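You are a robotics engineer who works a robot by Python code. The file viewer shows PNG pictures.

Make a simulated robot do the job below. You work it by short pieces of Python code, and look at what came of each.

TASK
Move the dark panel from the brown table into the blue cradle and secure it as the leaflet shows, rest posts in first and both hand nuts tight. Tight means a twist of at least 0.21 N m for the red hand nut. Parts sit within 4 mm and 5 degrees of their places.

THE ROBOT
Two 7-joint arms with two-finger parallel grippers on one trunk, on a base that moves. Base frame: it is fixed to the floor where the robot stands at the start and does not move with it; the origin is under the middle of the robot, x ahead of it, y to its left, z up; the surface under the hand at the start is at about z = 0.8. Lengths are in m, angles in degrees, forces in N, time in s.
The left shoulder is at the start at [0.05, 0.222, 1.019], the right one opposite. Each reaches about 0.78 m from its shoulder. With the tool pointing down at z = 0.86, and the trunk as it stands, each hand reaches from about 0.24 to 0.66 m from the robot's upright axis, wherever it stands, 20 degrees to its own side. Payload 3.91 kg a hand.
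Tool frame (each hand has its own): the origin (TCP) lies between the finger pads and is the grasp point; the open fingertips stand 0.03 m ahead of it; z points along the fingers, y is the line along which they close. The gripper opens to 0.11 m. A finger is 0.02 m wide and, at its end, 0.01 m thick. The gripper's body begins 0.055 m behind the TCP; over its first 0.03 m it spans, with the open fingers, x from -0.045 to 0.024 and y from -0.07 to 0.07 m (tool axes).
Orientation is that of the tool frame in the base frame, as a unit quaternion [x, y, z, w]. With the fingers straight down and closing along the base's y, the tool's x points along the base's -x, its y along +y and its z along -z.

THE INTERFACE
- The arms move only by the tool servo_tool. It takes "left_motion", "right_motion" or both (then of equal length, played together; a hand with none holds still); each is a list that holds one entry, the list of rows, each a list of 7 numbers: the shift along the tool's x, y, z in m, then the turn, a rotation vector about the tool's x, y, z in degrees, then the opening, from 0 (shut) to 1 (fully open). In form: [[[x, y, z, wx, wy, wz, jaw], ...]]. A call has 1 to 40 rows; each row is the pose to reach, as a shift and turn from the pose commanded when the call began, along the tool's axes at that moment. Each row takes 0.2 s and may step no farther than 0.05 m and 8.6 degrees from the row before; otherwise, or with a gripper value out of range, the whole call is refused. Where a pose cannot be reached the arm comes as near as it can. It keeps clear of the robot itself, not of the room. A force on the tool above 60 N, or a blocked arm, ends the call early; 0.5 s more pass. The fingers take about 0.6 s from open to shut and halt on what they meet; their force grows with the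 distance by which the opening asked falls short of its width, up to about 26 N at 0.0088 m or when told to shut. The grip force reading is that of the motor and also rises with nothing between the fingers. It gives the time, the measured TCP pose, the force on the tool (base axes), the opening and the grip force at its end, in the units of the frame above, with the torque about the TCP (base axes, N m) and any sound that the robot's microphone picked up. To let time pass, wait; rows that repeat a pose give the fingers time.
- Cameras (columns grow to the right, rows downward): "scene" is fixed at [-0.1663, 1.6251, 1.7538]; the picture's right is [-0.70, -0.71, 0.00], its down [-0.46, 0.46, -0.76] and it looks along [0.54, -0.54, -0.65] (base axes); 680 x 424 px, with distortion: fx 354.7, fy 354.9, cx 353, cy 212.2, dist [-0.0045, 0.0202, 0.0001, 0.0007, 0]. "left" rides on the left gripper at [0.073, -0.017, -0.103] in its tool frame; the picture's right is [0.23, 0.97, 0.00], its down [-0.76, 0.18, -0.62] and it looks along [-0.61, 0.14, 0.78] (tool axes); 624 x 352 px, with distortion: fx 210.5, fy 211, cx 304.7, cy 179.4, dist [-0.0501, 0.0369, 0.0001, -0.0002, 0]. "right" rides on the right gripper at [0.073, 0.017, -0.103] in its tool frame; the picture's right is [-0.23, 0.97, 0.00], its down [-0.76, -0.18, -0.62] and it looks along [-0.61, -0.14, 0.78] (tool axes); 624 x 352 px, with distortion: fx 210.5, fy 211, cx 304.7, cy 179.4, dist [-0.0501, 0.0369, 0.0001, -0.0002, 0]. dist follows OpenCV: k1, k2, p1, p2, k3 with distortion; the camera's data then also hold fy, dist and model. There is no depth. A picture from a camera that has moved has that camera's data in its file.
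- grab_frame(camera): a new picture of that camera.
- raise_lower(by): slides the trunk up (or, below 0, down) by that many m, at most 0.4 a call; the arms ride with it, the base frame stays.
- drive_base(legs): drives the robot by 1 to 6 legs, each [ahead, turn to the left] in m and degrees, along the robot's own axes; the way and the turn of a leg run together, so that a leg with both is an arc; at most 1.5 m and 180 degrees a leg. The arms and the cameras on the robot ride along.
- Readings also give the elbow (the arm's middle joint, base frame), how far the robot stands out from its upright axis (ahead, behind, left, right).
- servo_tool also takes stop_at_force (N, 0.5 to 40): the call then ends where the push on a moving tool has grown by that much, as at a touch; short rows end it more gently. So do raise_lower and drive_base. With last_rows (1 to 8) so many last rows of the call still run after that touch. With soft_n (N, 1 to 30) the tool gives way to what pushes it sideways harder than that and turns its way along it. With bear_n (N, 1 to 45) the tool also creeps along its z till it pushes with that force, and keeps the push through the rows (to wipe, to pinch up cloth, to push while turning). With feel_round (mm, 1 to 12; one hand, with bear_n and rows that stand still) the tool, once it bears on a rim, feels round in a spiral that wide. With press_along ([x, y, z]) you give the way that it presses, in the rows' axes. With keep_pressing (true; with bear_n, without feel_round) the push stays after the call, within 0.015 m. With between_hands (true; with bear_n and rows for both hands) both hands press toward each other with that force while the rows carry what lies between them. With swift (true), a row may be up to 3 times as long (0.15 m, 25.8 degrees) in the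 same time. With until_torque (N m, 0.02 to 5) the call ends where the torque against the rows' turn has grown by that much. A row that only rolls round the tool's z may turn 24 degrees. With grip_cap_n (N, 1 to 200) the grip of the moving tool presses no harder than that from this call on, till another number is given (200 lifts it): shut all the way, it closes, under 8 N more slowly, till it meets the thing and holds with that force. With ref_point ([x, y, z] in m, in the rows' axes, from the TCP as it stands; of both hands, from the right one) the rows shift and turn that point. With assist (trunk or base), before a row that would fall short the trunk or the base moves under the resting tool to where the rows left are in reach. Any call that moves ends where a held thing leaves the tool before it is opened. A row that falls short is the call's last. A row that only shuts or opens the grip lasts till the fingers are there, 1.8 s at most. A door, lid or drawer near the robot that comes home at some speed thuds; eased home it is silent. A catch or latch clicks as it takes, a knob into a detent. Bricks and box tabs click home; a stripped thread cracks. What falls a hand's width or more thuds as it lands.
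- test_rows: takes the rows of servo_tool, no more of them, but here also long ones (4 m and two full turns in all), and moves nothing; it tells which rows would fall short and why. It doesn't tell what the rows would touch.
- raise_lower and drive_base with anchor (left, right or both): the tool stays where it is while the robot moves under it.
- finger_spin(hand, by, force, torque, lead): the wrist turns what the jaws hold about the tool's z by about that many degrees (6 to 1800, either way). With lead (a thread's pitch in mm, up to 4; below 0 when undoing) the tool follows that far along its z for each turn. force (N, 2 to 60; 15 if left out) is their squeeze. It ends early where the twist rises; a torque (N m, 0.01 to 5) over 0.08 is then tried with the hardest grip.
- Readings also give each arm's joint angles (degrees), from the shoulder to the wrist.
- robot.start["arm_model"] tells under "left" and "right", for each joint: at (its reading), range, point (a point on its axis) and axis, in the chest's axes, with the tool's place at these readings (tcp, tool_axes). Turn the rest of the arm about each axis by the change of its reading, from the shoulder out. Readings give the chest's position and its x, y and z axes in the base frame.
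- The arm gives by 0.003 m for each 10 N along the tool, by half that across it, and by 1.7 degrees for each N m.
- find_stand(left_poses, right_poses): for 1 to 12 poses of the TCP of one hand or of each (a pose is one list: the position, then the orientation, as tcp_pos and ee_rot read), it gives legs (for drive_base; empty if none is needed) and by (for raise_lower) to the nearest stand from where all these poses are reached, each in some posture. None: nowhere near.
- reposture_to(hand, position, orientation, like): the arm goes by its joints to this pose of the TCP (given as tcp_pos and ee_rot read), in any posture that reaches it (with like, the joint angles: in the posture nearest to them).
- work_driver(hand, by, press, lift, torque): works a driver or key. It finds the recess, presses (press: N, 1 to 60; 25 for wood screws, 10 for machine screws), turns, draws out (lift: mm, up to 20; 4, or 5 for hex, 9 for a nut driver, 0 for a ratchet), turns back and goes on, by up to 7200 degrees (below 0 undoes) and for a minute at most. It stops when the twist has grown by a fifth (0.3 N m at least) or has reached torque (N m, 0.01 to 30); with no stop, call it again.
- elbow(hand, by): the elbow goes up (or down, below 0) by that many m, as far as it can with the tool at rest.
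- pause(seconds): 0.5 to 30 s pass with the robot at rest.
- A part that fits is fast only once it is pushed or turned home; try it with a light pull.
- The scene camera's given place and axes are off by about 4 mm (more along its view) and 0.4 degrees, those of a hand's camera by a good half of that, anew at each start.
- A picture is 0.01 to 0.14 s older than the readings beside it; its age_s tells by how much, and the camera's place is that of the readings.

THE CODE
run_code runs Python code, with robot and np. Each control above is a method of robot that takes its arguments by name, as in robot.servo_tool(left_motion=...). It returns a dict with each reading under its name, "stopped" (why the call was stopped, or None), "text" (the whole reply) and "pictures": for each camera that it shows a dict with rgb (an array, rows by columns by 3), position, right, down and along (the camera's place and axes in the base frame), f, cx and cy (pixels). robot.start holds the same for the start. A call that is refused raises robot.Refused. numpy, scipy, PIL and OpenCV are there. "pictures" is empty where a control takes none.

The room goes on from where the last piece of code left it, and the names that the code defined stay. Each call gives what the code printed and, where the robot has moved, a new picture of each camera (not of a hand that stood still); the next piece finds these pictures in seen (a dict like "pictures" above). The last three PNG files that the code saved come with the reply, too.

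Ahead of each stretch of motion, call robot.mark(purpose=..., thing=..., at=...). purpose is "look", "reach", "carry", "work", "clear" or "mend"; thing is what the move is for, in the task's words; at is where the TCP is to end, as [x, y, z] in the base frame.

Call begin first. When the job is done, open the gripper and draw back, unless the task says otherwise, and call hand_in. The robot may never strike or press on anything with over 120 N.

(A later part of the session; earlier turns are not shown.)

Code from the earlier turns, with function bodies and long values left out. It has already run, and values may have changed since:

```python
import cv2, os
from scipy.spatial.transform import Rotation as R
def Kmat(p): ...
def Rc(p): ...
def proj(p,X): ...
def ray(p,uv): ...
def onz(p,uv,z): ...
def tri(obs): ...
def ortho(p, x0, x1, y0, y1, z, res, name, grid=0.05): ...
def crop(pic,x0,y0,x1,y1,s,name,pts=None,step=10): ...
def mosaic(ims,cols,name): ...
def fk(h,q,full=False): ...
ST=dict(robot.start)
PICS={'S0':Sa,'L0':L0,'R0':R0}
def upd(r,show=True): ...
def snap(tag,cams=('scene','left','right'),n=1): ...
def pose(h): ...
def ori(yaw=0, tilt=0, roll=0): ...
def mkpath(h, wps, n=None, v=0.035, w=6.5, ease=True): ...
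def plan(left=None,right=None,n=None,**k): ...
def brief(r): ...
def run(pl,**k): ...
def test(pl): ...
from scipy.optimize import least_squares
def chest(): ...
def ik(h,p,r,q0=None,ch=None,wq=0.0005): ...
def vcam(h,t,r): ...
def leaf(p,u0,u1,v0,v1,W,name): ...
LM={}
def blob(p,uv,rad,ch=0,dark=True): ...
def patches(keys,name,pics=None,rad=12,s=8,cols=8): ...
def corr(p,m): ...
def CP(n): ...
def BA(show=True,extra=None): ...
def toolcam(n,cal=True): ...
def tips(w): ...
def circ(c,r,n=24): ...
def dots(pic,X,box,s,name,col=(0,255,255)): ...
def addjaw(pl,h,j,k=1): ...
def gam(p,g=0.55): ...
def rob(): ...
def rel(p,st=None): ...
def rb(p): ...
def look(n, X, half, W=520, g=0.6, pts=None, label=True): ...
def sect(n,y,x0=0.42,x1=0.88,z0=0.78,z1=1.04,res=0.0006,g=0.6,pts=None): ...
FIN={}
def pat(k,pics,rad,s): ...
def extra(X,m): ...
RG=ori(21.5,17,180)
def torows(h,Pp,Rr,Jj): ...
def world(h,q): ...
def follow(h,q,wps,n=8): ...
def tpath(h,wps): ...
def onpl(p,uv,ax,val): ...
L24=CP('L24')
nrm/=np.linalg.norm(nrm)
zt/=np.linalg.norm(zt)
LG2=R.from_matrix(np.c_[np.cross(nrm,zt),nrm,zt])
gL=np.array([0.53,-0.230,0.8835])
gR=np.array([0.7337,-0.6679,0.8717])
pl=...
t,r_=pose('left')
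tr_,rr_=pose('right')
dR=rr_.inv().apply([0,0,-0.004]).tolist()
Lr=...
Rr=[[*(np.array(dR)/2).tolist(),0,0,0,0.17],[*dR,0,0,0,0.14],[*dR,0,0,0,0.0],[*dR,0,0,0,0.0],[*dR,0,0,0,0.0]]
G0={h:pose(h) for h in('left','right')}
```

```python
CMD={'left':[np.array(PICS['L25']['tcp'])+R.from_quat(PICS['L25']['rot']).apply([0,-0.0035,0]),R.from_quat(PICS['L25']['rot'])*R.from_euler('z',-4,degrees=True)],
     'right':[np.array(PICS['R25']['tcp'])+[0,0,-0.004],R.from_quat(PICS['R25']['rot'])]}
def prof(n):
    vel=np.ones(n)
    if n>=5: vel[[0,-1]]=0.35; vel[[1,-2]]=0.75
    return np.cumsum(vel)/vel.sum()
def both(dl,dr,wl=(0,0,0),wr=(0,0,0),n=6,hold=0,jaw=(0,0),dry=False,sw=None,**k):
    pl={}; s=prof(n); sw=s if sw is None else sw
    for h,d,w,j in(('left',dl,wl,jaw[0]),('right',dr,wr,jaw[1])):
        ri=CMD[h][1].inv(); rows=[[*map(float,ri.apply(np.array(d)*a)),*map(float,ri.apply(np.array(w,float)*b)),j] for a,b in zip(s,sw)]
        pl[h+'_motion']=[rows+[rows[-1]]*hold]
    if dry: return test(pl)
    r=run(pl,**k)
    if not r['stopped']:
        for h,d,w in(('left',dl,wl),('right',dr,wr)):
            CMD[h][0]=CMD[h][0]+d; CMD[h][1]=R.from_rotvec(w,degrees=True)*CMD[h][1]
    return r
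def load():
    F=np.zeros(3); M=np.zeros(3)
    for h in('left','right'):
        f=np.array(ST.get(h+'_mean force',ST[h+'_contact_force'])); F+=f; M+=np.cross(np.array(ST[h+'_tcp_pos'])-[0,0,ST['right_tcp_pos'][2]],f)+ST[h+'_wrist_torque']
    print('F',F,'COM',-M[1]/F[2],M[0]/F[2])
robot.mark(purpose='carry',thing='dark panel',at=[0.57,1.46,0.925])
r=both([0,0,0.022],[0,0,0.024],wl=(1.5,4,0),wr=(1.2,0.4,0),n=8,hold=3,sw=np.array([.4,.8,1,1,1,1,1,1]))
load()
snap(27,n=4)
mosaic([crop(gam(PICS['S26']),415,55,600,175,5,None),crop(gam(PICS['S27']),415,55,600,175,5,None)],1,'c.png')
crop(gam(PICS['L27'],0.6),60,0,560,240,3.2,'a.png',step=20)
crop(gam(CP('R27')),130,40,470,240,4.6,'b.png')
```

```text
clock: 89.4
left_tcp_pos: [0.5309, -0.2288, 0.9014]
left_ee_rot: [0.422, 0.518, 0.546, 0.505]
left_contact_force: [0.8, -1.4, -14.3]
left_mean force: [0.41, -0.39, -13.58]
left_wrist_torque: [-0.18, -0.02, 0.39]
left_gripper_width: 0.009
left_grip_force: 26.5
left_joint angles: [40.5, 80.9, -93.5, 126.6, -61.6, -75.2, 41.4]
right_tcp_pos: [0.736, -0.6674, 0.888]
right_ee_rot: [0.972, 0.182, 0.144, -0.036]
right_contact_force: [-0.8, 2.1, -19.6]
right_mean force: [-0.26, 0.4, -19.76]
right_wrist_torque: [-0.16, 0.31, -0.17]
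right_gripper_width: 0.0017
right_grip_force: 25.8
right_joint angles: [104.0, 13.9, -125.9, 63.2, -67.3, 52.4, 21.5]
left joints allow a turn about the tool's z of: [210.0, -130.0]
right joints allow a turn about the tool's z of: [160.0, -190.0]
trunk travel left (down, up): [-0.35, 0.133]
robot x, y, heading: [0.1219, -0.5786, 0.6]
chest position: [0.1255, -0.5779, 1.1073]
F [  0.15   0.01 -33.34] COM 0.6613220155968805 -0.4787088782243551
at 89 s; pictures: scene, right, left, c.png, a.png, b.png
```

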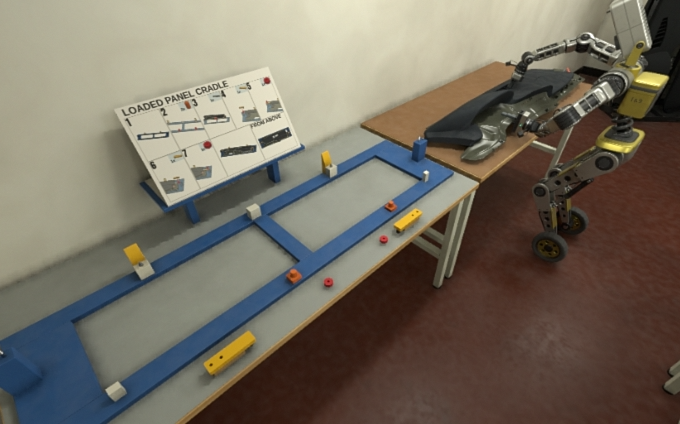

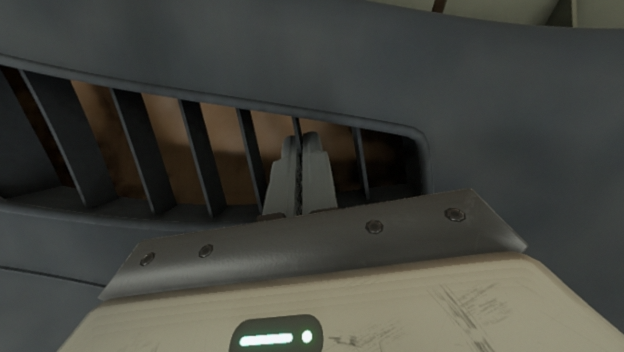

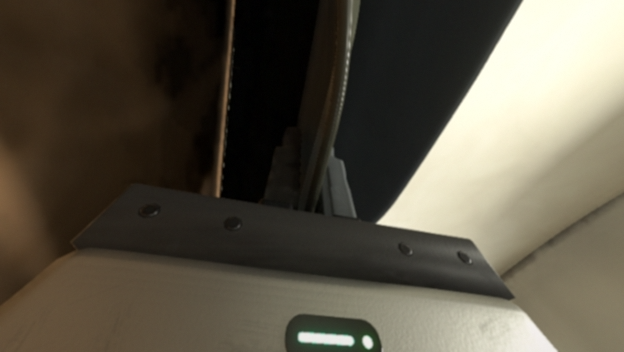

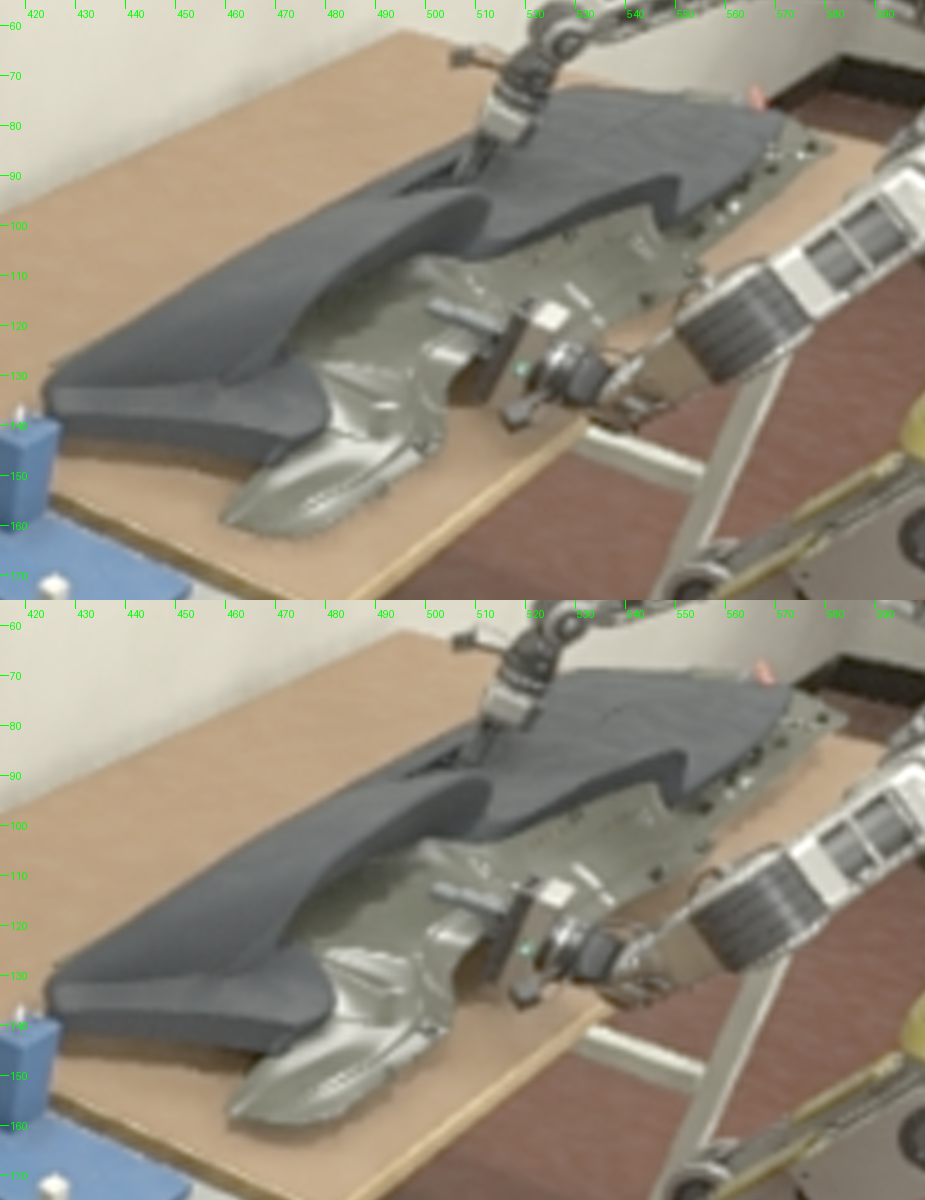

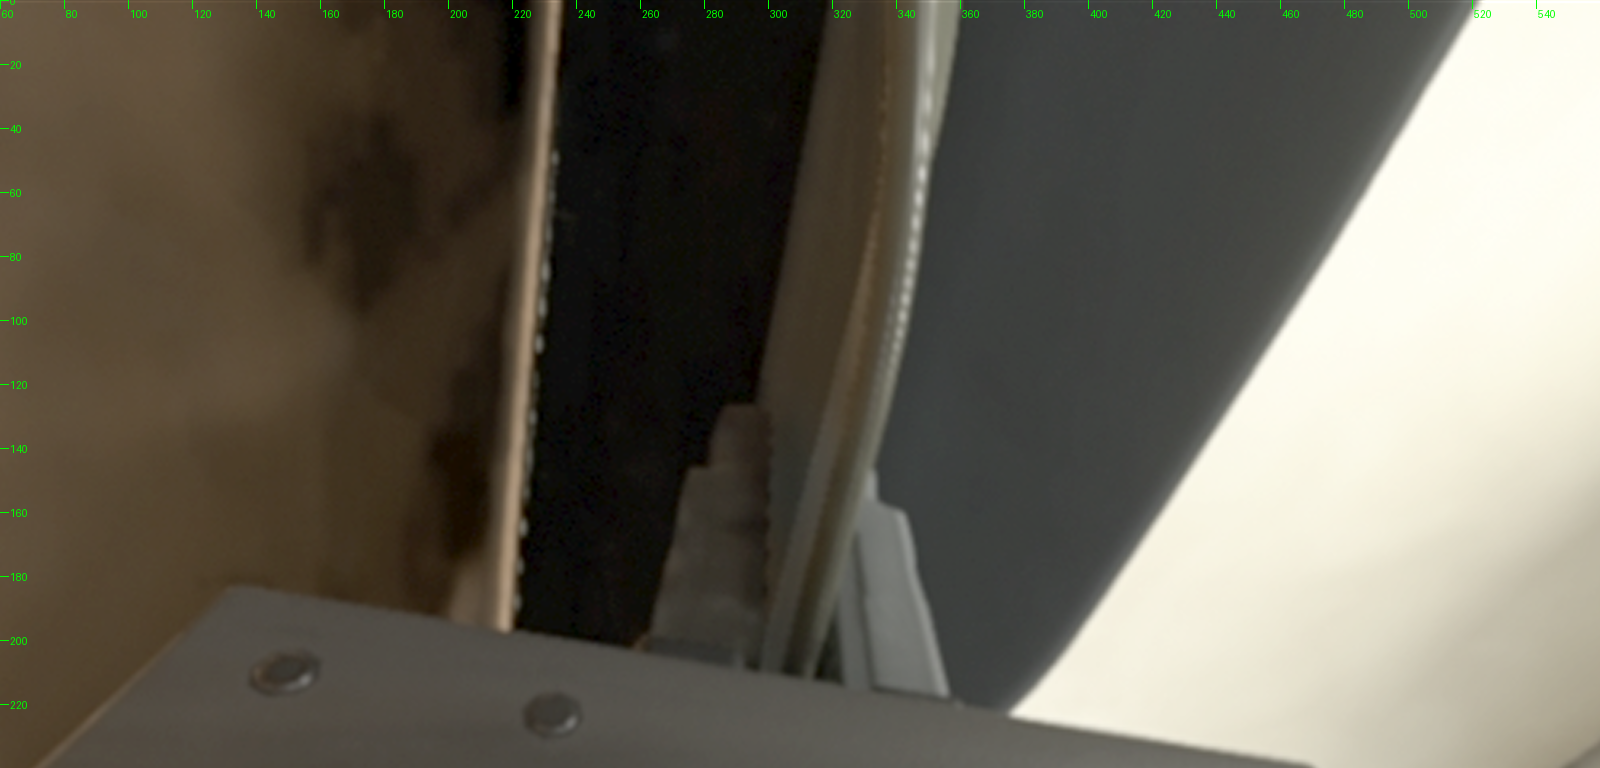

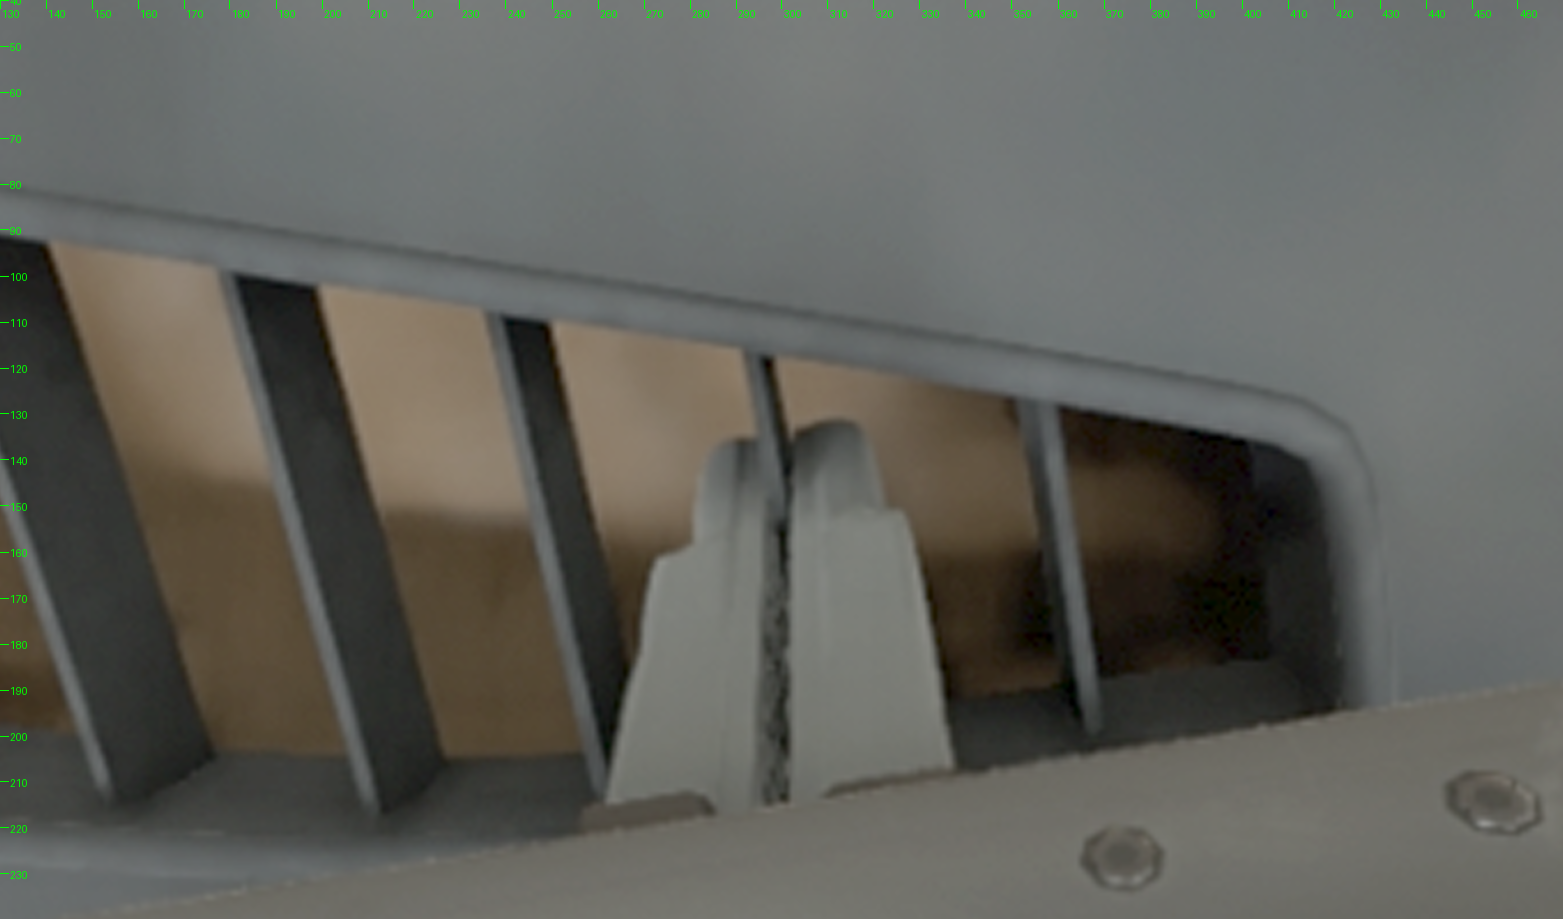

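```python
from scipy.ndimage import map_coordinates
def gray(p): return cv2.GaussianBlur((p['rgb'].astype(np.float32).mean(2)/255)**0.6,(0,0),0.8)
def edgepts(n,poly,ax,val,N,thr=0.006):
    g=gray(PICS[n]); gx=cv2.Sobel(g,cv2.CV_32F,1,0,ksize=5)/128; gy=cv2.Sobel(g,cv2.CV_32F,0,1,ksize=5)/128; m=np.hypot(gx,gy)
    mask=np.zeros(g.shape,np.uint8); cv2.fillPoly(mask,[np.array(poly,np.int32)],1); m2=m*mask; out=[]
    for i in range(N):
        v,u=np.unravel_index(m2.argmax(),m2.shape)
        if m2[v,u]<thr: break
        X=onpl(CP(n),[(u,v)],ax,val(u,v) if callable(val) else val)
        out.append((n,np.array([u,v],float),np.array([gx[v,u],gy[v,u]])/m[v,u],X)); cv2.circle(m2,(int(u),int(v)),11,0,-1)
    return out
EP=edgepts('R26',[(20,60),(260,100),(255,205),(90,200)],2,lambda u,v:0.862+0.014*(v-100)/110,70)+edgepts('R26',[(345,115),(432,125),(432,185),(350,190)],2,lambda u,v:0.868+0.008*(v-120)/70,20)\
  +edgepts('R26',[(260,100),(350,110),(350,128),(260,122)],2,0.872,8)+edgepts('R26',[(420,6),(615,6),(615,40),(420,25)],2,0.825,18)+edgepts('R26',[(8,260),(100,272),(100,288),(8,278)],2,0.895,7,0.003)\
  +edgepts('L26',[(515,6),(528,6),(392,210),(378,210)],0,0.575,20)+edgepts('L26',[(358,6),(372,6),(342,150),(332,150)],0,0.487,12)+edgepts('L26',[(314,6),(325,6),(303,118),(293,118)],0,0.66,10)
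def match(tag,rng=14):
    out=[]; G={}
    for n,uv,nn,X in EP:
        m=n[0]+str(tag)
        for k in(n,m):
            if k not in G: G[k]=gray(PICS[k])
        tt=np.array([-nn[1],nn[0]]); 
        def samp(g,s): 
            q=uv+s[:,None,None]*nn+np.arange(-2,3)[None,:,None]*tt; return map_coordinates(g,[q[...,1],q[...,0]],order=1,mode='nearest').mean(1)
        a=np.gradient(samp(G[n],np.arange(-5,5.01,.25))); b=np.gradient(samp(G[m],np.arange(-5-rng,5+rng+.01,.25)))
        W=np.lib.stride_tricks.sliding_window_view(b,len(a)); nb=np.linalg.norm(W,axis=1); na=np.linalg.norm(a)
        sc=2*(W@a)/(na*na+nb*nb+1e-12); s=np.arange(len(sc))*.25-rng; i=(sc-0.0004*s*s).argmax()
        if sc[i]>0.7: out.append((m,uv+s[i]*nn,nn,X))
    return out
PC=np.array([0.66,-0.48,0.86])
def ppose(tag,T0=None,extra=None,rng=14,show=True):
    ms=match(tag,rng)
    if T0 is None:
        Rr=R.from_quat(PICS['R%s'%tag]['rot'])*G0['right'][1].inv(); T0=(Rr,PICS['R%s'%tag]['tcp']+Rr.apply(PC-G0['right'][0]))
    by={m:[np.array([x[i] for x in ms if x[0]==m]) for i in(1,2,3)] for m in {x[0] for x in ms}}; names=sorted(by); sp=np.r_[[.0008]*3,[np.radians(.18)]*3]
    def mk(x): return R.from_rotvec(x[3:6]*1e-3)*T0[0],T0[1]+x[:3]*1e-3
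    def f(x):
        Rr,t=mk(x); out=[x[6:]]; cams={}
        for i,m in enumerate(names):
            uv,nn,X=by[m]; cams[m[0]]=corr(CP(m),x[6+6*i:12+6*i]*sp); out.append(((proj(cams[m[0]],Rr.apply(X-PC)+t)-uv)*nn).sum(1)/0.5)
        if extra: out.append(extra(lambda X:Rr.apply(np.array(X)-PC)+t,cams))
        return np.concatenate(out)
    s=least_squares(f,np.zeros(6+6*len(names)),loss='soft_l1',f_scale=1.5); T=mk(s.x)
    if show:
        print(len(ms),'pts, med res',np.median(abs(s.fun[12:]))*0.5,'noise',s.x[6:].round(1),'rot',T[0].as_euler('xyz',degrees=True).round(2))
        for k,X in KP.items(): print('  ',k,ap(T,X),(ap(T,X)-X).round(4))
    return T
def ap(T,X): return T[0].apply(np.array(X)-PC)+T[1]
KP={'hL':np.array([0.8449,-0.1212,0.8035]),'hR':np.array([0.8534,-0.9711,0.8035]),'flL':np.array([0.859,0.03,0.802]),'tipL':np.array([0.5,0.17,0.802]),'cornR':np.array([0.48,-1.29,0.803]),'front':np.array([0.43,-0.65,0.805])}
T27=ppose(27)
```

```text
159 pts, med res 0.20401226608627013 noise [ 0.4  0.2  1.4  0.1  1.4 -0.4 -0.6  0.3  1.1 -0.1  0.3 -0.4] rot [-0.95  2.21  0.18]
   hL [ 0.8408 -0.1207  0.8085] [-0.0041  0.0005  0.005 ]
   hR [ 0.8525 -0.9705  0.8223] [-0.0009  0.0006  0.0188]
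   flL [0.8542 0.0305 0.8039] [-0.0048  0.0005  0.0019]
   tipL [0.4949 0.1693 0.8154] [-0.0051 -0.0007  0.0134]
   cornR [ 0.4806 -1.2905  0.8415] [ 0.0006 -0.0005  0.0385]
   front [ 0.4283 -0.6508  0.8348] [-0.0017 -0.0008  0.0298]
at 89 s; pictures: none, as the robot has not moved
```

```python
args=([-0.03,0,0.055],[-0.03,0,0.055]); kw=dict(wl=(1.2,-3.0,0.3),wr=(1.0,-2.3,-0.2),n=9,hold=3)
both(*args,**kw,dry=True)
r=both(*args,**kw); load()
snap(28,n=4); T28=ppose(28)
print(ST['stands out'],ST['left_elbow'],ST['right_elbow'])
```

```text
every row is in reach
clock: 91.9
left_tcp_pos: [0.5007, -0.2281, 0.9582]
left_ee_rot: [0.416, 0.503, 0.558, 0.511]
left_contact_force: [0.2, -0.8, -14.7]
left_mean force: [1.25, -1.48, -14.3]
left_wrist_torque: [-0.15, 0.23, 0.23]
left_gripper_width: 0.009
left_grip_force: 26.5
left_joint angles: [40.6, 90.4, -91.9, 137.8, -62.4, -75.9, 38.9]
right_tcp_pos: [0.7077, -0.6675, 0.9439]
right_ee_rot: [0.968, 0.181, 0.168, -0.04]
right_contact_force: [-0.5, 1.4, -18.8]
right_mean force: [-1.38, 1.49, -19.67]
right_wrist_torque: [-0.13, 0.07, -0.03]
right_gripper_width: 0.0017
right_grip_force: 26.3
right_joint angles: [113.9, 19.4, -126.0, 77.6, -69.8, 51.9, 29.5]
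left joints allow a turn about the tool's z of: [210.0, -130.0]
right joints allow a turn about the tool's z of: [150.0, -200.0]
trunk travel left (down, up): [-0.35, 0.133]
robot x, y, heading: [0.1219, -0.5786, 0.6]
chest position: [0.1253, -0.5779, 1.1073]
F [ -0.13   0.01 -33.97] COM 0.6299188695908154 -0.4749107742125405
136 pts, med res 0.18572048596531693 noise [ 0.3  0.   1.   0.3  1.7 -0.4 -0.4  0.3  0.9 -0.3  0.  -0.5] rot [ 0.13 -0.15  0.2 ]
   hL [ 0.8155 -0.1192  0.8802] [-0.0294  0.002   0.0767]
   hR [ 0.827  -0.9691  0.8782] [-0.0264  0.002   0.0747]
   flL [0.8291 0.032  0.879 ] [-0.0299  0.002   0.077 ]
   tipL [0.4696 0.1707 0.8784] [-0.0304  0.0007  0.0764]
   cornR [ 0.4548 -1.2893  0.876 ] [-0.0252  0.0007  0.073 ]
   front [ 0.4025 -0.6495  0.8794] [-0.0275  0.0005  0.0744]
[0.64, 0.293, 0.583, 0.38] [0.1797, -0.0584, 1.094] [0.4465, -0.8788, 1.2111]
at 92 s; pictures: scene, right, left
```

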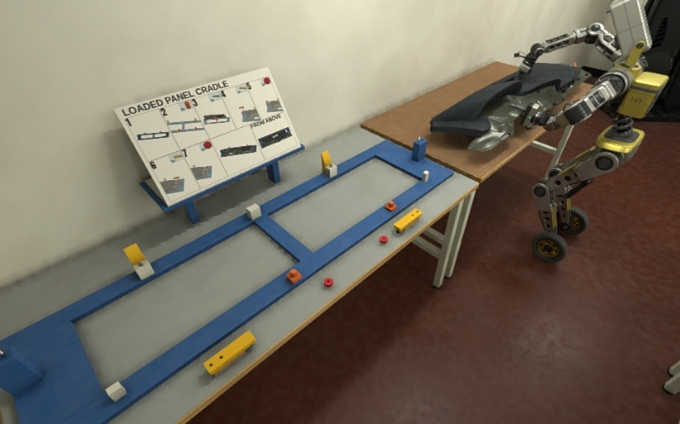

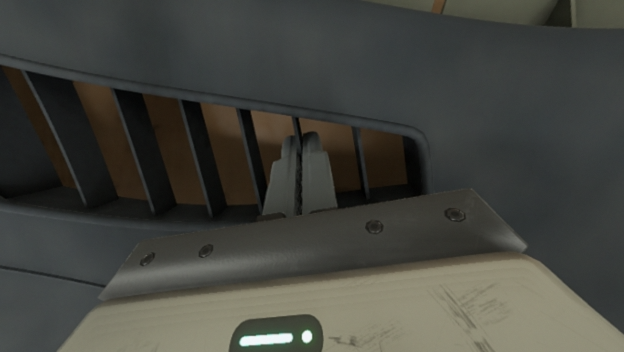

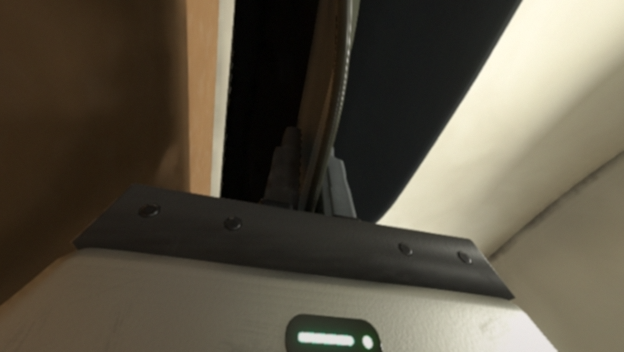

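```python
r=upd(robot.raise_lower(by=0.125),False); brief(r); load()
OUT=np.array([[0.543,0.185],[0.47,0.165],[0.44,0.05],[0.425,-0.65],[0.45,-1.2],[0.48,-1.295],[0.71,-1.30],[0.825,-1.19],[0.868,-1.07],[0.859,0.03],[0.80,0.15],[0.76,0.19]])
OUTd=np.concatenate([np.linspace(OUT[i],OUT[(i+1)%len(OUT)],12) for i in range(len(OUT))])
W=ap(T28,np.c_[OUTd,np.full(len(OUTd),0.81)])[:,:2]; x,y,hd=ST['robot x, y, heading']
def rot2(a): a=np.radians(a); return np.array([[np.cos(a),-np.sin(a)],[np.sin(a),np.cos(a)]])
PL=(W-[x,y])@rot2(hd)
def simlegs(legs,st=None):
    x,y,hd=st or ST['robot x, y, heading']; out=[(x,y,hd)]
    for d,a in legs:
        for i in range(60):
            hd+=a/120; x+=d/60*np.cos(np.radians(hd)); y+=d/60*np.sin(np.radians(hd)); hd+=a/120; out.append((x,y,hd))
    return np.array(out)
def sweep(legs):
    o=simlegs(legs); A=np.concatenate([PL@rot2(h).T+[x,y] for x,y,h in o])
    lf=A[(A[:,1]>0.78)&(A[:,1]<1.46)]
    print('end',o[-1].round(3),'max y',A[:,1].max().round(3),'max x',A[:,0].max().round(3),'x at leaflet',lf[:,0].max().round(3),'min x y<0.25',A[A[:,1]<0.25][:,0].min().round(3) if (A[:,1]<0.25).any() else None,'y<0.56',A[A[:,1]<0.56][:,0].min().round(3),'y>1.55',A[A[:,1]>1.55][:,0].min().round(3))
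def route(rad,goal=(0.135,1.108,0.0)):
    hd=ST['robot x, y, heading'][2]
    mk=lambda v:[[0,v[0]-hd],[v[1],0],[np.radians(v[0]-goal[2])*rad,goal[2]-v[0]]]
    s=least_squares(lambda v:simlegs(mk(v))[-1,:2]-goal[:2],[95,1.4]); return mk(s.x)
for rad in(0.12,0.17,0.22,0.28):
    lg=route(rad); print(rad,np.round(lg,3).tolist()); sweep(lg)
print('leaf',tri([(CP('S0'),(301,146)),(CP('R1'),(65,295.5)),(CP('L3'),(37,223)),(CP('R4'),(131,91))]),tri([(CP('S0'),(304.5,147)),(CP('R1'),(66,287.5)),(CP('R4'),(115,82.5))]))
```

```text
clock: 94.3
left_tcp_pos: [0.502, -0.2281, 1.0817]
left_ee_rot: [0.415, 0.503, 0.559, 0.512]
left_contact_force: [0.9, -2.9, -13.0]
left_wrist_torque: [-0.21, 0.35, 0.35]
left_gripper_width: 0.009
left_grip_force: 25.8
left_joint angles: [37.3, 90.1, -89.0, 137.5, -62.7, -76.3, 39.1]
right_tcp_pos: [0.7067, -0.6673, 1.069]
right_ee_rot: [0.968, 0.182, 0.169, -0.04]
right_contact_force: [-0.4, 1.6, -18.6]
right_wrist_torque: [-0.16, 0.04, 0.03]
right_gripper_width: 0.0017
right_grip_force: 26.3
right_joint angles: [113.6, 19.5, -125.6, 77.7, -70.4, 52.0, 29.8]
trunk travel left (down, up): [-0.475, 0.008]
robot x, y, heading: [0.1219, -0.5786, 0.6]
chest position: [0.1259, -0.5763, 1.233]
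F [ -0.13   0.01 -33.97] COM 0.6324775978804829 -0.47207586105387106
0.12 [[0.0, 93.314], [1.562, 0.0], [0.197, -93.914]]
end [ 0.135  1.108 -0.   ] max y 2.065 max x 1.036 x at leaflet 0.97 min x y<0.25 -0.7 y<0.56 -0.721 y>1.55 -0.779
0.17 [[0.0, 95.341], [1.507, 0.0], [0.285, -95.941]]
end [0.135 1.108 0.   ] max y 2.056 max x 1.036 x at leaflet 0.941 min x y<0.25 -0.731 y<0.56 -0.764 y>1.55 -0.794
0.22 [[0.0, 97.516], [1.45, 0.0], [0.377, -98.116]]
end [ 0.135  1.108 -0.   ] max y 2.048 max x 1.036 x at leaflet 0.914 min x y<0.25 -0.766 y<0.56 -0.811 y>1.55 -0.811
0.28 [[0.0, 100.348], [1.378, 0.0], [0.493, -100.948]]
end [0.135 1.108 0.   ] max y 2.04 max x 1.036 x at leaflet 0.886 min x y<0.25 -0.815 y<0.56 -0.876 y>1.55 -0.836
leaf (array([0.956 , 0.8278, 0.9698]), [array([-0.5, -0.4]), array([-1.1,  0.7]), array([ 1.3, -2. ]), array([-0.6,  0.1])]) (array([0.9517, 0.8101, 0.954 ]), [array([0.1, 0.7]), array([-1. ,  0.6]), array([0.4, 0.8])])
at 94 s; pictures: scene, right, left
```

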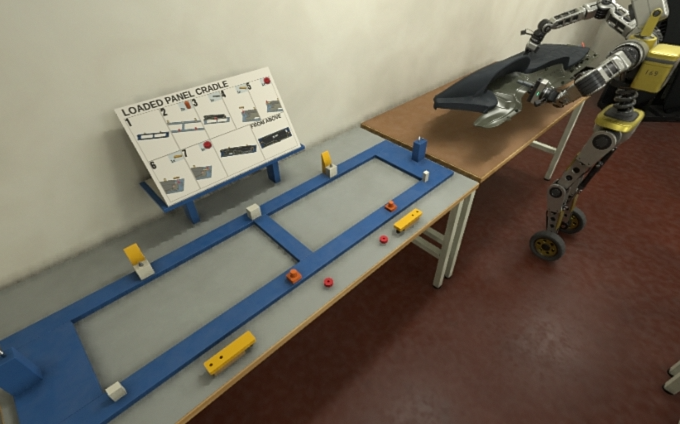

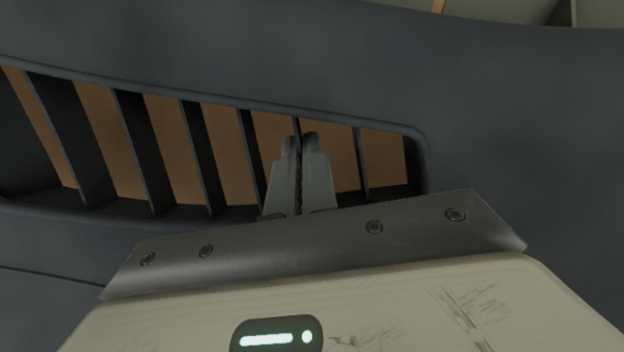

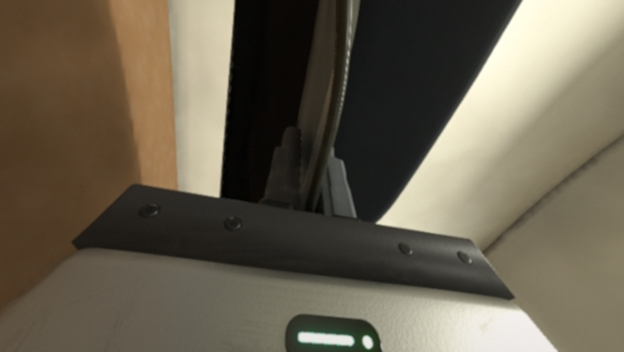

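```python
lg=route(0.22)
robot.mark(purpose='carry',thing='dark panel',at=[0.57,1.46,0.925])
r=upd(robot.drive_base(legs=[[0,float(lg[0][1])]]),False); brief(r)
snap(29,n=3); T29=ppose(29)
```

```text
clock: 98.8
left_tcp_pos: [-0.2771, -0.2568, 1.0809]
left_ee_rot: [-0.107, 0.64, 0.756, -0.09]
left_contact_force: [0.6, 0.5, -14.1]
left_wrist_torque: [-0.63, -0.26, 0.17]
left_gripper_width: 0.009
left_grip_force: 25.7
left_joint angles: [37.1, 89.9, -89.1, 137.3, -63.4, -76.9, 39.1]
right_tcp_pos: [0.1252, 0.0131, 1.0704]
right_ee_rot: [0.493, 0.853, 0.08, -0.153]
right_contact_force: [-1.1, -1.1, -19.8]
right_wrist_torque: [0.2, 0.22, -0.09]
right_gripper_width: 0.0017
right_grip_force: 26.2
right_joint angles: [113.6, 19.4, -125.5, 77.4, -70.3, 52.4, 29.5]
trunk travel left (down, up): [-0.475, 0.008]
robot x, y, heading: [0.125, -0.5785, 99.0]
chest position: [0.1218, -0.5741, 1.2325]
129 pts, med res 0.27746108579611733 noise [ 0.2  0.4  1.1  0.3  0.5 -0.4 -0.8  0.2  0.7  0.3 -0.2  0.2] rot [ 0.11 -0.72 98.67]
   hL [-0.432   0.0404  1.0063] [-1.2769  0.1616  0.2028]
   hR [0.4069 0.177  1.0049] [-0.4465  1.1481  0.2014]
   flL [-0.5836  0.0316  1.0053] [-1.4426  0.0016  0.2033]
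   tipL [-0.6678 -0.3444  1.001 ] [-1.1678 -0.5144  0.199 ]
   cornR [ 0.7785 -0.1441  0.9991] [0.2985 1.1459 0.1961]
   front [ 0.1533 -0.29    1.0016] [-0.2767  0.36    0.1966]
at 99 s; pictures: scene, right, left
```

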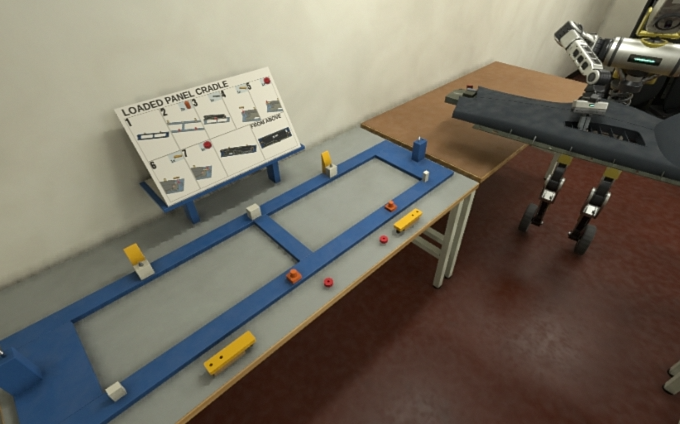

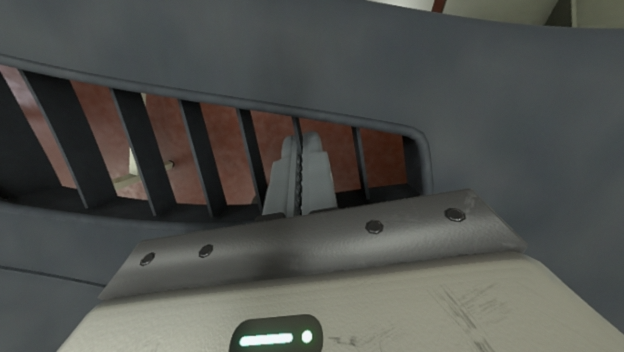

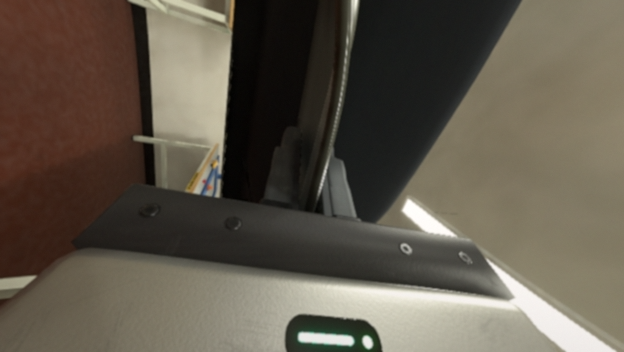

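```python
lg=[[1.42,0],[np.radians(99)*0.236,-99]]; sweep(lg)
r=upd(robot.drive_base(legs=[[1.415,0]]),False); brief(r)
snap(30,n=3); T30=ppose(30)
```

```text
end [ 0.136  1.097 -0.   ] max y 2.035 max x 0.907 x at leaflet 0.907 min x y<0.25 -0.778 y<0.56 -0.827 y>1.55 -0.812
clock: 106.0
left_tcp_pos: [-0.4904, 1.1571, 1.0792]
left_ee_rot: [-0.105, 0.64, 0.756, -0.087]
left_contact_force: [1.1, 1.4, -13.8]
left_wrist_torque: [-0.42, -0.23, 0.24]
left_gripper_width: 0.009
left_grip_force: 25.4
left_joint angles: [37.0, 89.8, -89.1, 137.0, -63.7, -76.8, 39.5]
right_tcp_pos: [-0.0844, 1.4225, 1.0713]
right_ee_rot: [0.497, 0.85, 0.084, -0.154]
right_contact_force: [-0.8, -1.8, -19.2]
right_wrist_torque: [0.01, 0.22, -0.01]
right_gripper_width: 0.0017
right_grip_force: 25.9
right_joint angles: [113.7, 19.4, -125.6, 77.7, -70.6, 52.2, 29.9]
trunk travel left (down, up): [-0.475, 0.008]
robot x, y, heading: [-0.0904, 0.8343, 98.5]
chest position: [-0.093, 0.8356, 1.2331]
118 pts, med res 0.2082816727050008 noise [ 0.4 -0.3 -0.3  0.3  0.9 -0.3  0.5 -0.1  0.1 -0.1  0.  -0. ] rot [ 0.1  -0.71 98.21]
   hL [-0.643   1.4552  1.0053] [-1.4879  1.5764  0.2018]
   hR [0.197  1.585  1.0039] [-0.6564  2.5561  0.2004]
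   flL [-0.7947  1.4476  1.0042] [-1.6537  1.4176  0.2022]
   tipL [-0.882   1.0723  1.    ] [-1.382   0.9023  0.198 ]
   cornR [0.5659 1.261  0.9983] [0.0859 2.551  0.1953]
   front [-0.0604  1.1201  1.0007] [-0.4904  1.7701  0.1957]
at 106 s; pictures: scene, right, left
```

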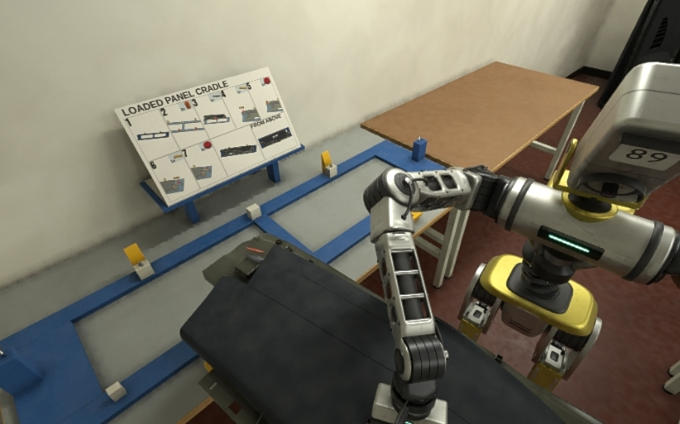

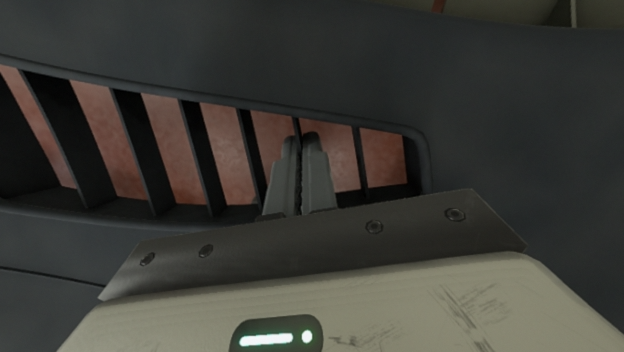

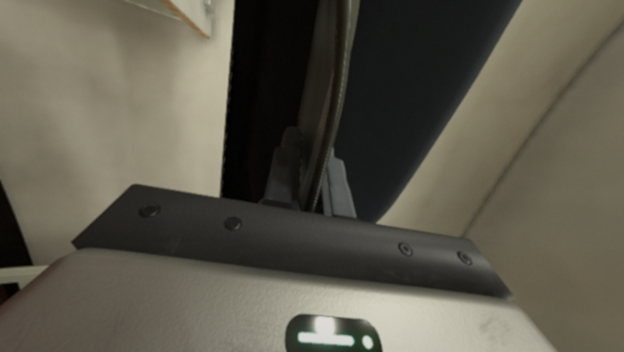

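```python
lg=[[float(np.radians(98.3)*0.235),-98.3]]; sweep(lg)
r=upd(robot.drive_base(legs=lg),False); brief(r)
snap(31,n=4); T31=ppose(31)
crop(gam(PICS['S31'],0.7),0,60,480,424,3.2,'a.png',step=20)
crop(gam(PICS['L31'],0.6),0,0,400,240,3.2,'b.png',step=20)
```

```text
end [0.141 1.104 0.2  ] max y 2.042 max x 0.914 x at leaflet 0.914 min x y<0.25 None y<0.56 0.437 y>1.55 -0.804
clock: 110.7
left_tcp_pos: [0.5099, 1.455, 1.0796]
left_ee_rot: [0.415, 0.5, 0.563, 0.51]
left_contact_force: [0.7, 0.2, -14.5]
left_wrist_torque: [-0.32, 0.06, 0.18]
left_gripper_width: 0.009
left_grip_force: 26.1
left_joint angles: [36.9, 90.2, -89.0, 137.2, -63.4, -76.4, 39.2]
right_tcp_pos: [0.7188, 1.0163, 1.0684]
right_ee_rot: [0.967, 0.186, 0.167, -0.039]
right_contact_force: [-0.6, 1.2, -18.8]
right_wrist_torque: [0.1, 0.21, -0.23]
right_gripper_width: 0.0017
right_grip_force: 26.3
right_joint angles: [113.6, 19.4, -125.6, 77.8, -70.5, 52.3, 29.9]
trunk travel left (down, up): [-0.475, 0.008]
robot x, y, heading: [0.1342, 1.1011, 0.7]
chest position: [0.1377, 1.1017, 1.2333]
cut short: leg 1
132 pts, med res 0.24563830987246155 noise [-0.1  0.4  1.5  0.9  1.1 -0.1 -1.2  0.4  0.6 -0.3 -1.1  0.4] rot [ 0.24 -0.38  0.36]
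   hL [0.8259 1.5668 1.0059] [-0.019   1.688   0.2024]
   hR [0.8398 0.717  1.0023] [-0.0136  1.6881  0.1988]
   flL [0.839  1.7181 1.0051] [-0.02    1.6881  0.2031]
   tipL [0.4791 1.8558 1.0033] [-0.0209  1.6858  0.2013]
   cornR [0.4684 0.3957 0.998 ] [-0.0116  1.6857  0.195 ]
   front [0.4143 1.0354 1.0023] [-0.0157  1.6854  0.1973]
at 111 s; pictures: scene, right, left, a.png, b.png
```

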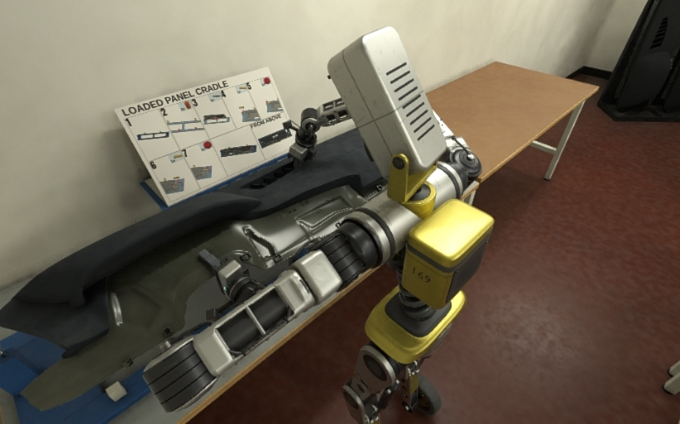

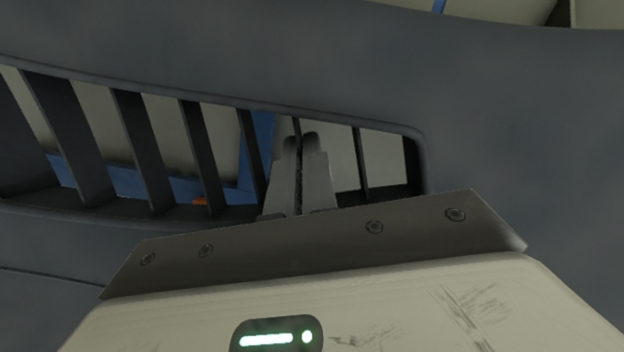

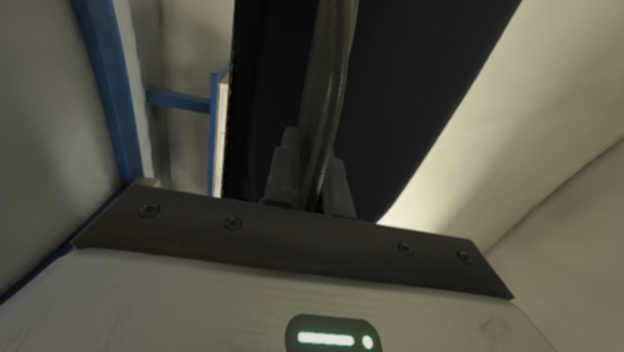

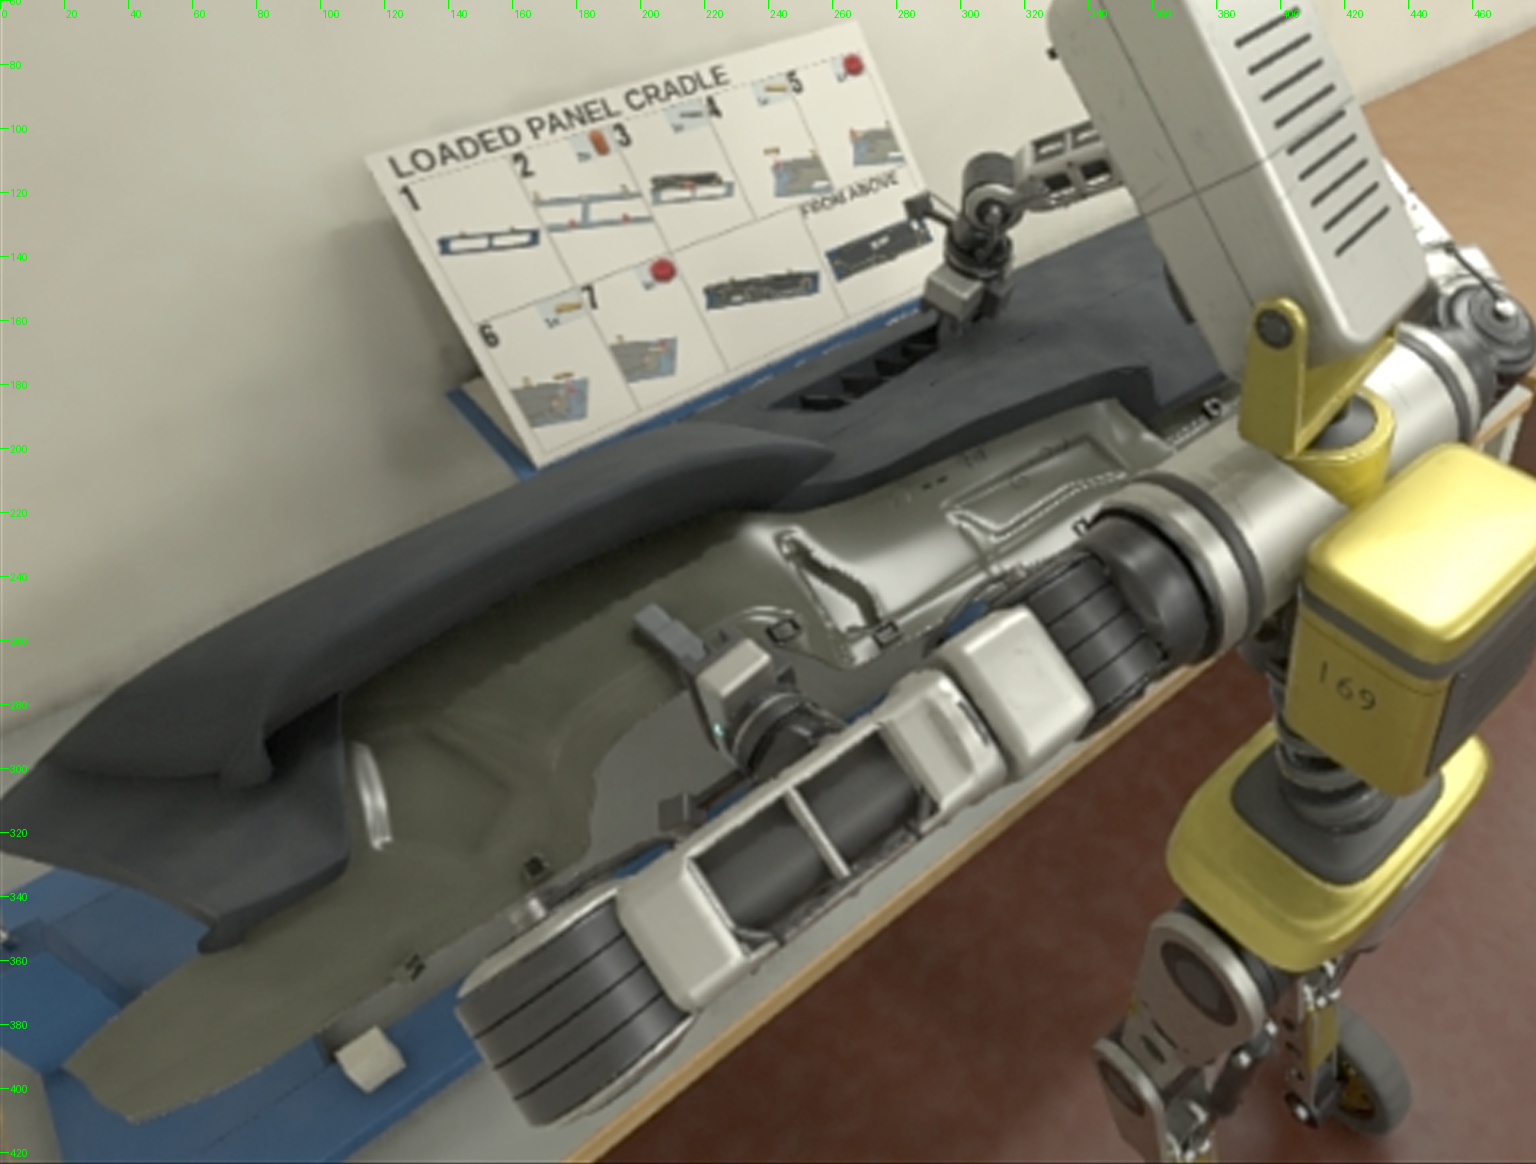

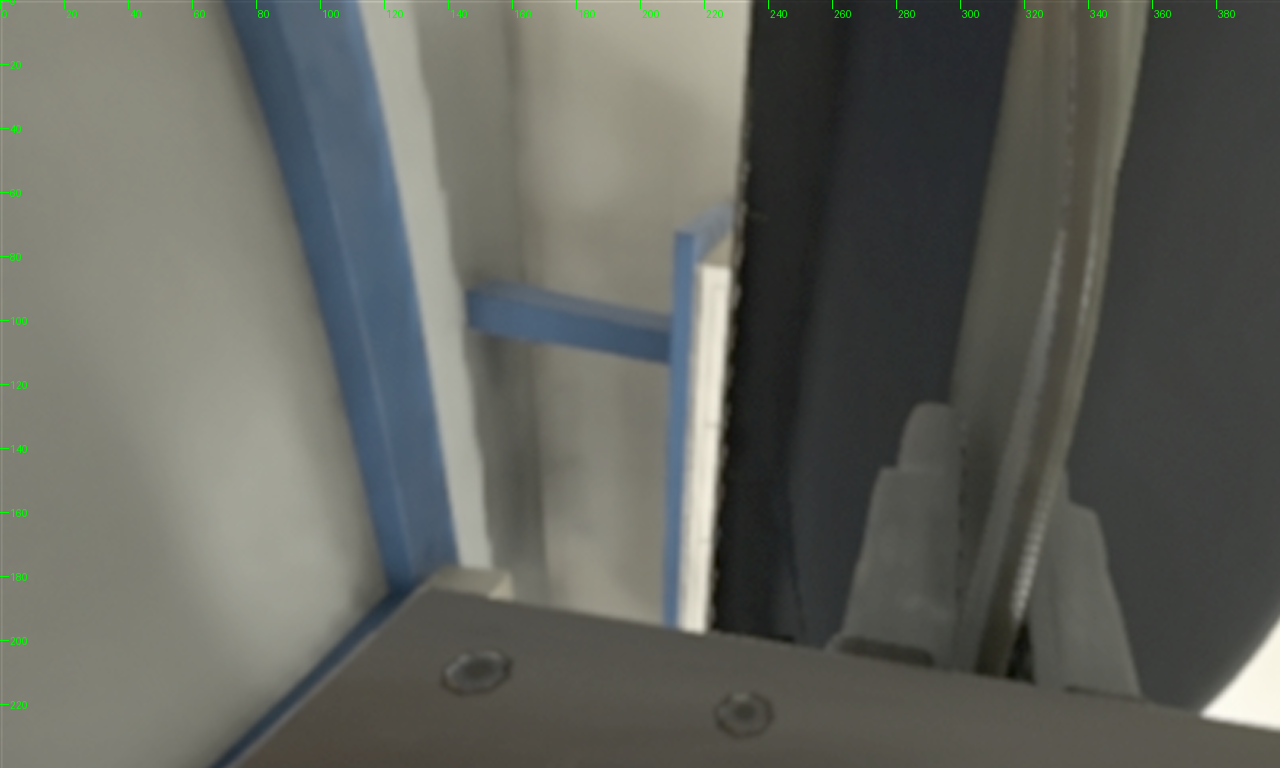

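```python
print(r['text']); print(r['stopped'],r.keys())
pk=['pTipL','pClip1','pVent','h1','h2','h3','h4']
Xp=ap(T31,[LM[k] for k in pk]); print(proj(CP('S31'),Xp).round(1))
def pat2(n,X,rad=14,s=13,g=0.6):
    uv=proj(CP(n),X); c=uv[0].round(); return crop(gam(PICS[n],g),c[0]-rad,c[1]-rad,c[0]+rad,c[1]+rad,s,None,pts=uv,step=5)
mosaic([pat2('S31',Xp[0:1]),pat2('S31',Xp[1:2]),pat2('S31',Xp[2:3]),pat2('S31',Xp[[4,3,5,6]])]+[pat2('S0',LM['pTipL']),pat2('L21',LM['pTipL']),pat2('L0',LM['pTipL']),pat2('L21',LM['pClip1'])],4,'a.png')
```

```text
clock: 110.7
left_tcp_pos: [0.5099, 1.455, 1.0796]
left_ee_rot: [0.415, 0.5, 0.563, 0.51]
left_contact_force: [0.7, 0.2, -14.5]
left_wrist_torque: [-0.32, 0.06, 0.18]
left_gripper_width: 0.009
left_grip_force: 26.1
left_joint angles: [36.9, 90.2, -89.0, 137.2, -63.4, -76.4, 39.2]
left_elbow: [0.1912, 1.6217, 1.2201]
right_tcp_pos: [0.7188, 1.0163, 1.0684]
right_ee_rot: [0.967, 0.186, 0.167, -0.039]
right_contact_force: [-0.6, 1.2, -18.8]
right_wrist_torque: [0.1, 0.21, -0.23]
right_gripper_width: 0.0017
right_grip_force: 26.3
right_joint angles: [113.6, 19.4, -125.6, 77.8, -70.5, 52.3, 29.9]
right_elbow: [0.4561, 0.8005, 1.3388]
trunk travel left (down, up): [-0.475, 0.008]
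robot x, y, heading: [0.1342, 1.1011, 0.7]
stands out: [0.64, 0.293, 0.583, 0.379]
chest position: [0.1377, 1.1017, 1.2333]
chest axes: [[0.9999, 0.0152, -0.0026], [-0.0152, 0.9999, -0.0007], [0.0026, 0.0007, 1.0]]
cut short: leg 1
None dict_keys(['stopped', 'text', 'clock', 'left_tcp_pos', 'left_ee_rot', 'left_contact_force', 'left_wrist_torque', 'left_gripper_width', 'left_grip_force', 'left_joint angles', 'left_elbow', 'right_tcp_pos', 'right_ee_rot', 'right_contact_force', 'right_wrist_torque', 'right_gripper_width', 'right_grip_force', 'right_joint angles', 'right_elbow', 'trunk travel left (down, up)', 'robot x, y, heading', 'stands out', 'chest position', 'chest axes', 'cut short', 'pictures'])
[[ 16.3 393.5]
 [125.1 364. ]
 [312.  154.8]
 [278.1 217.3]
 [283.2 215.3]
 [288.5 212. ]
 [293.5 209.4]]
at 111 s; pictures: a.png
```

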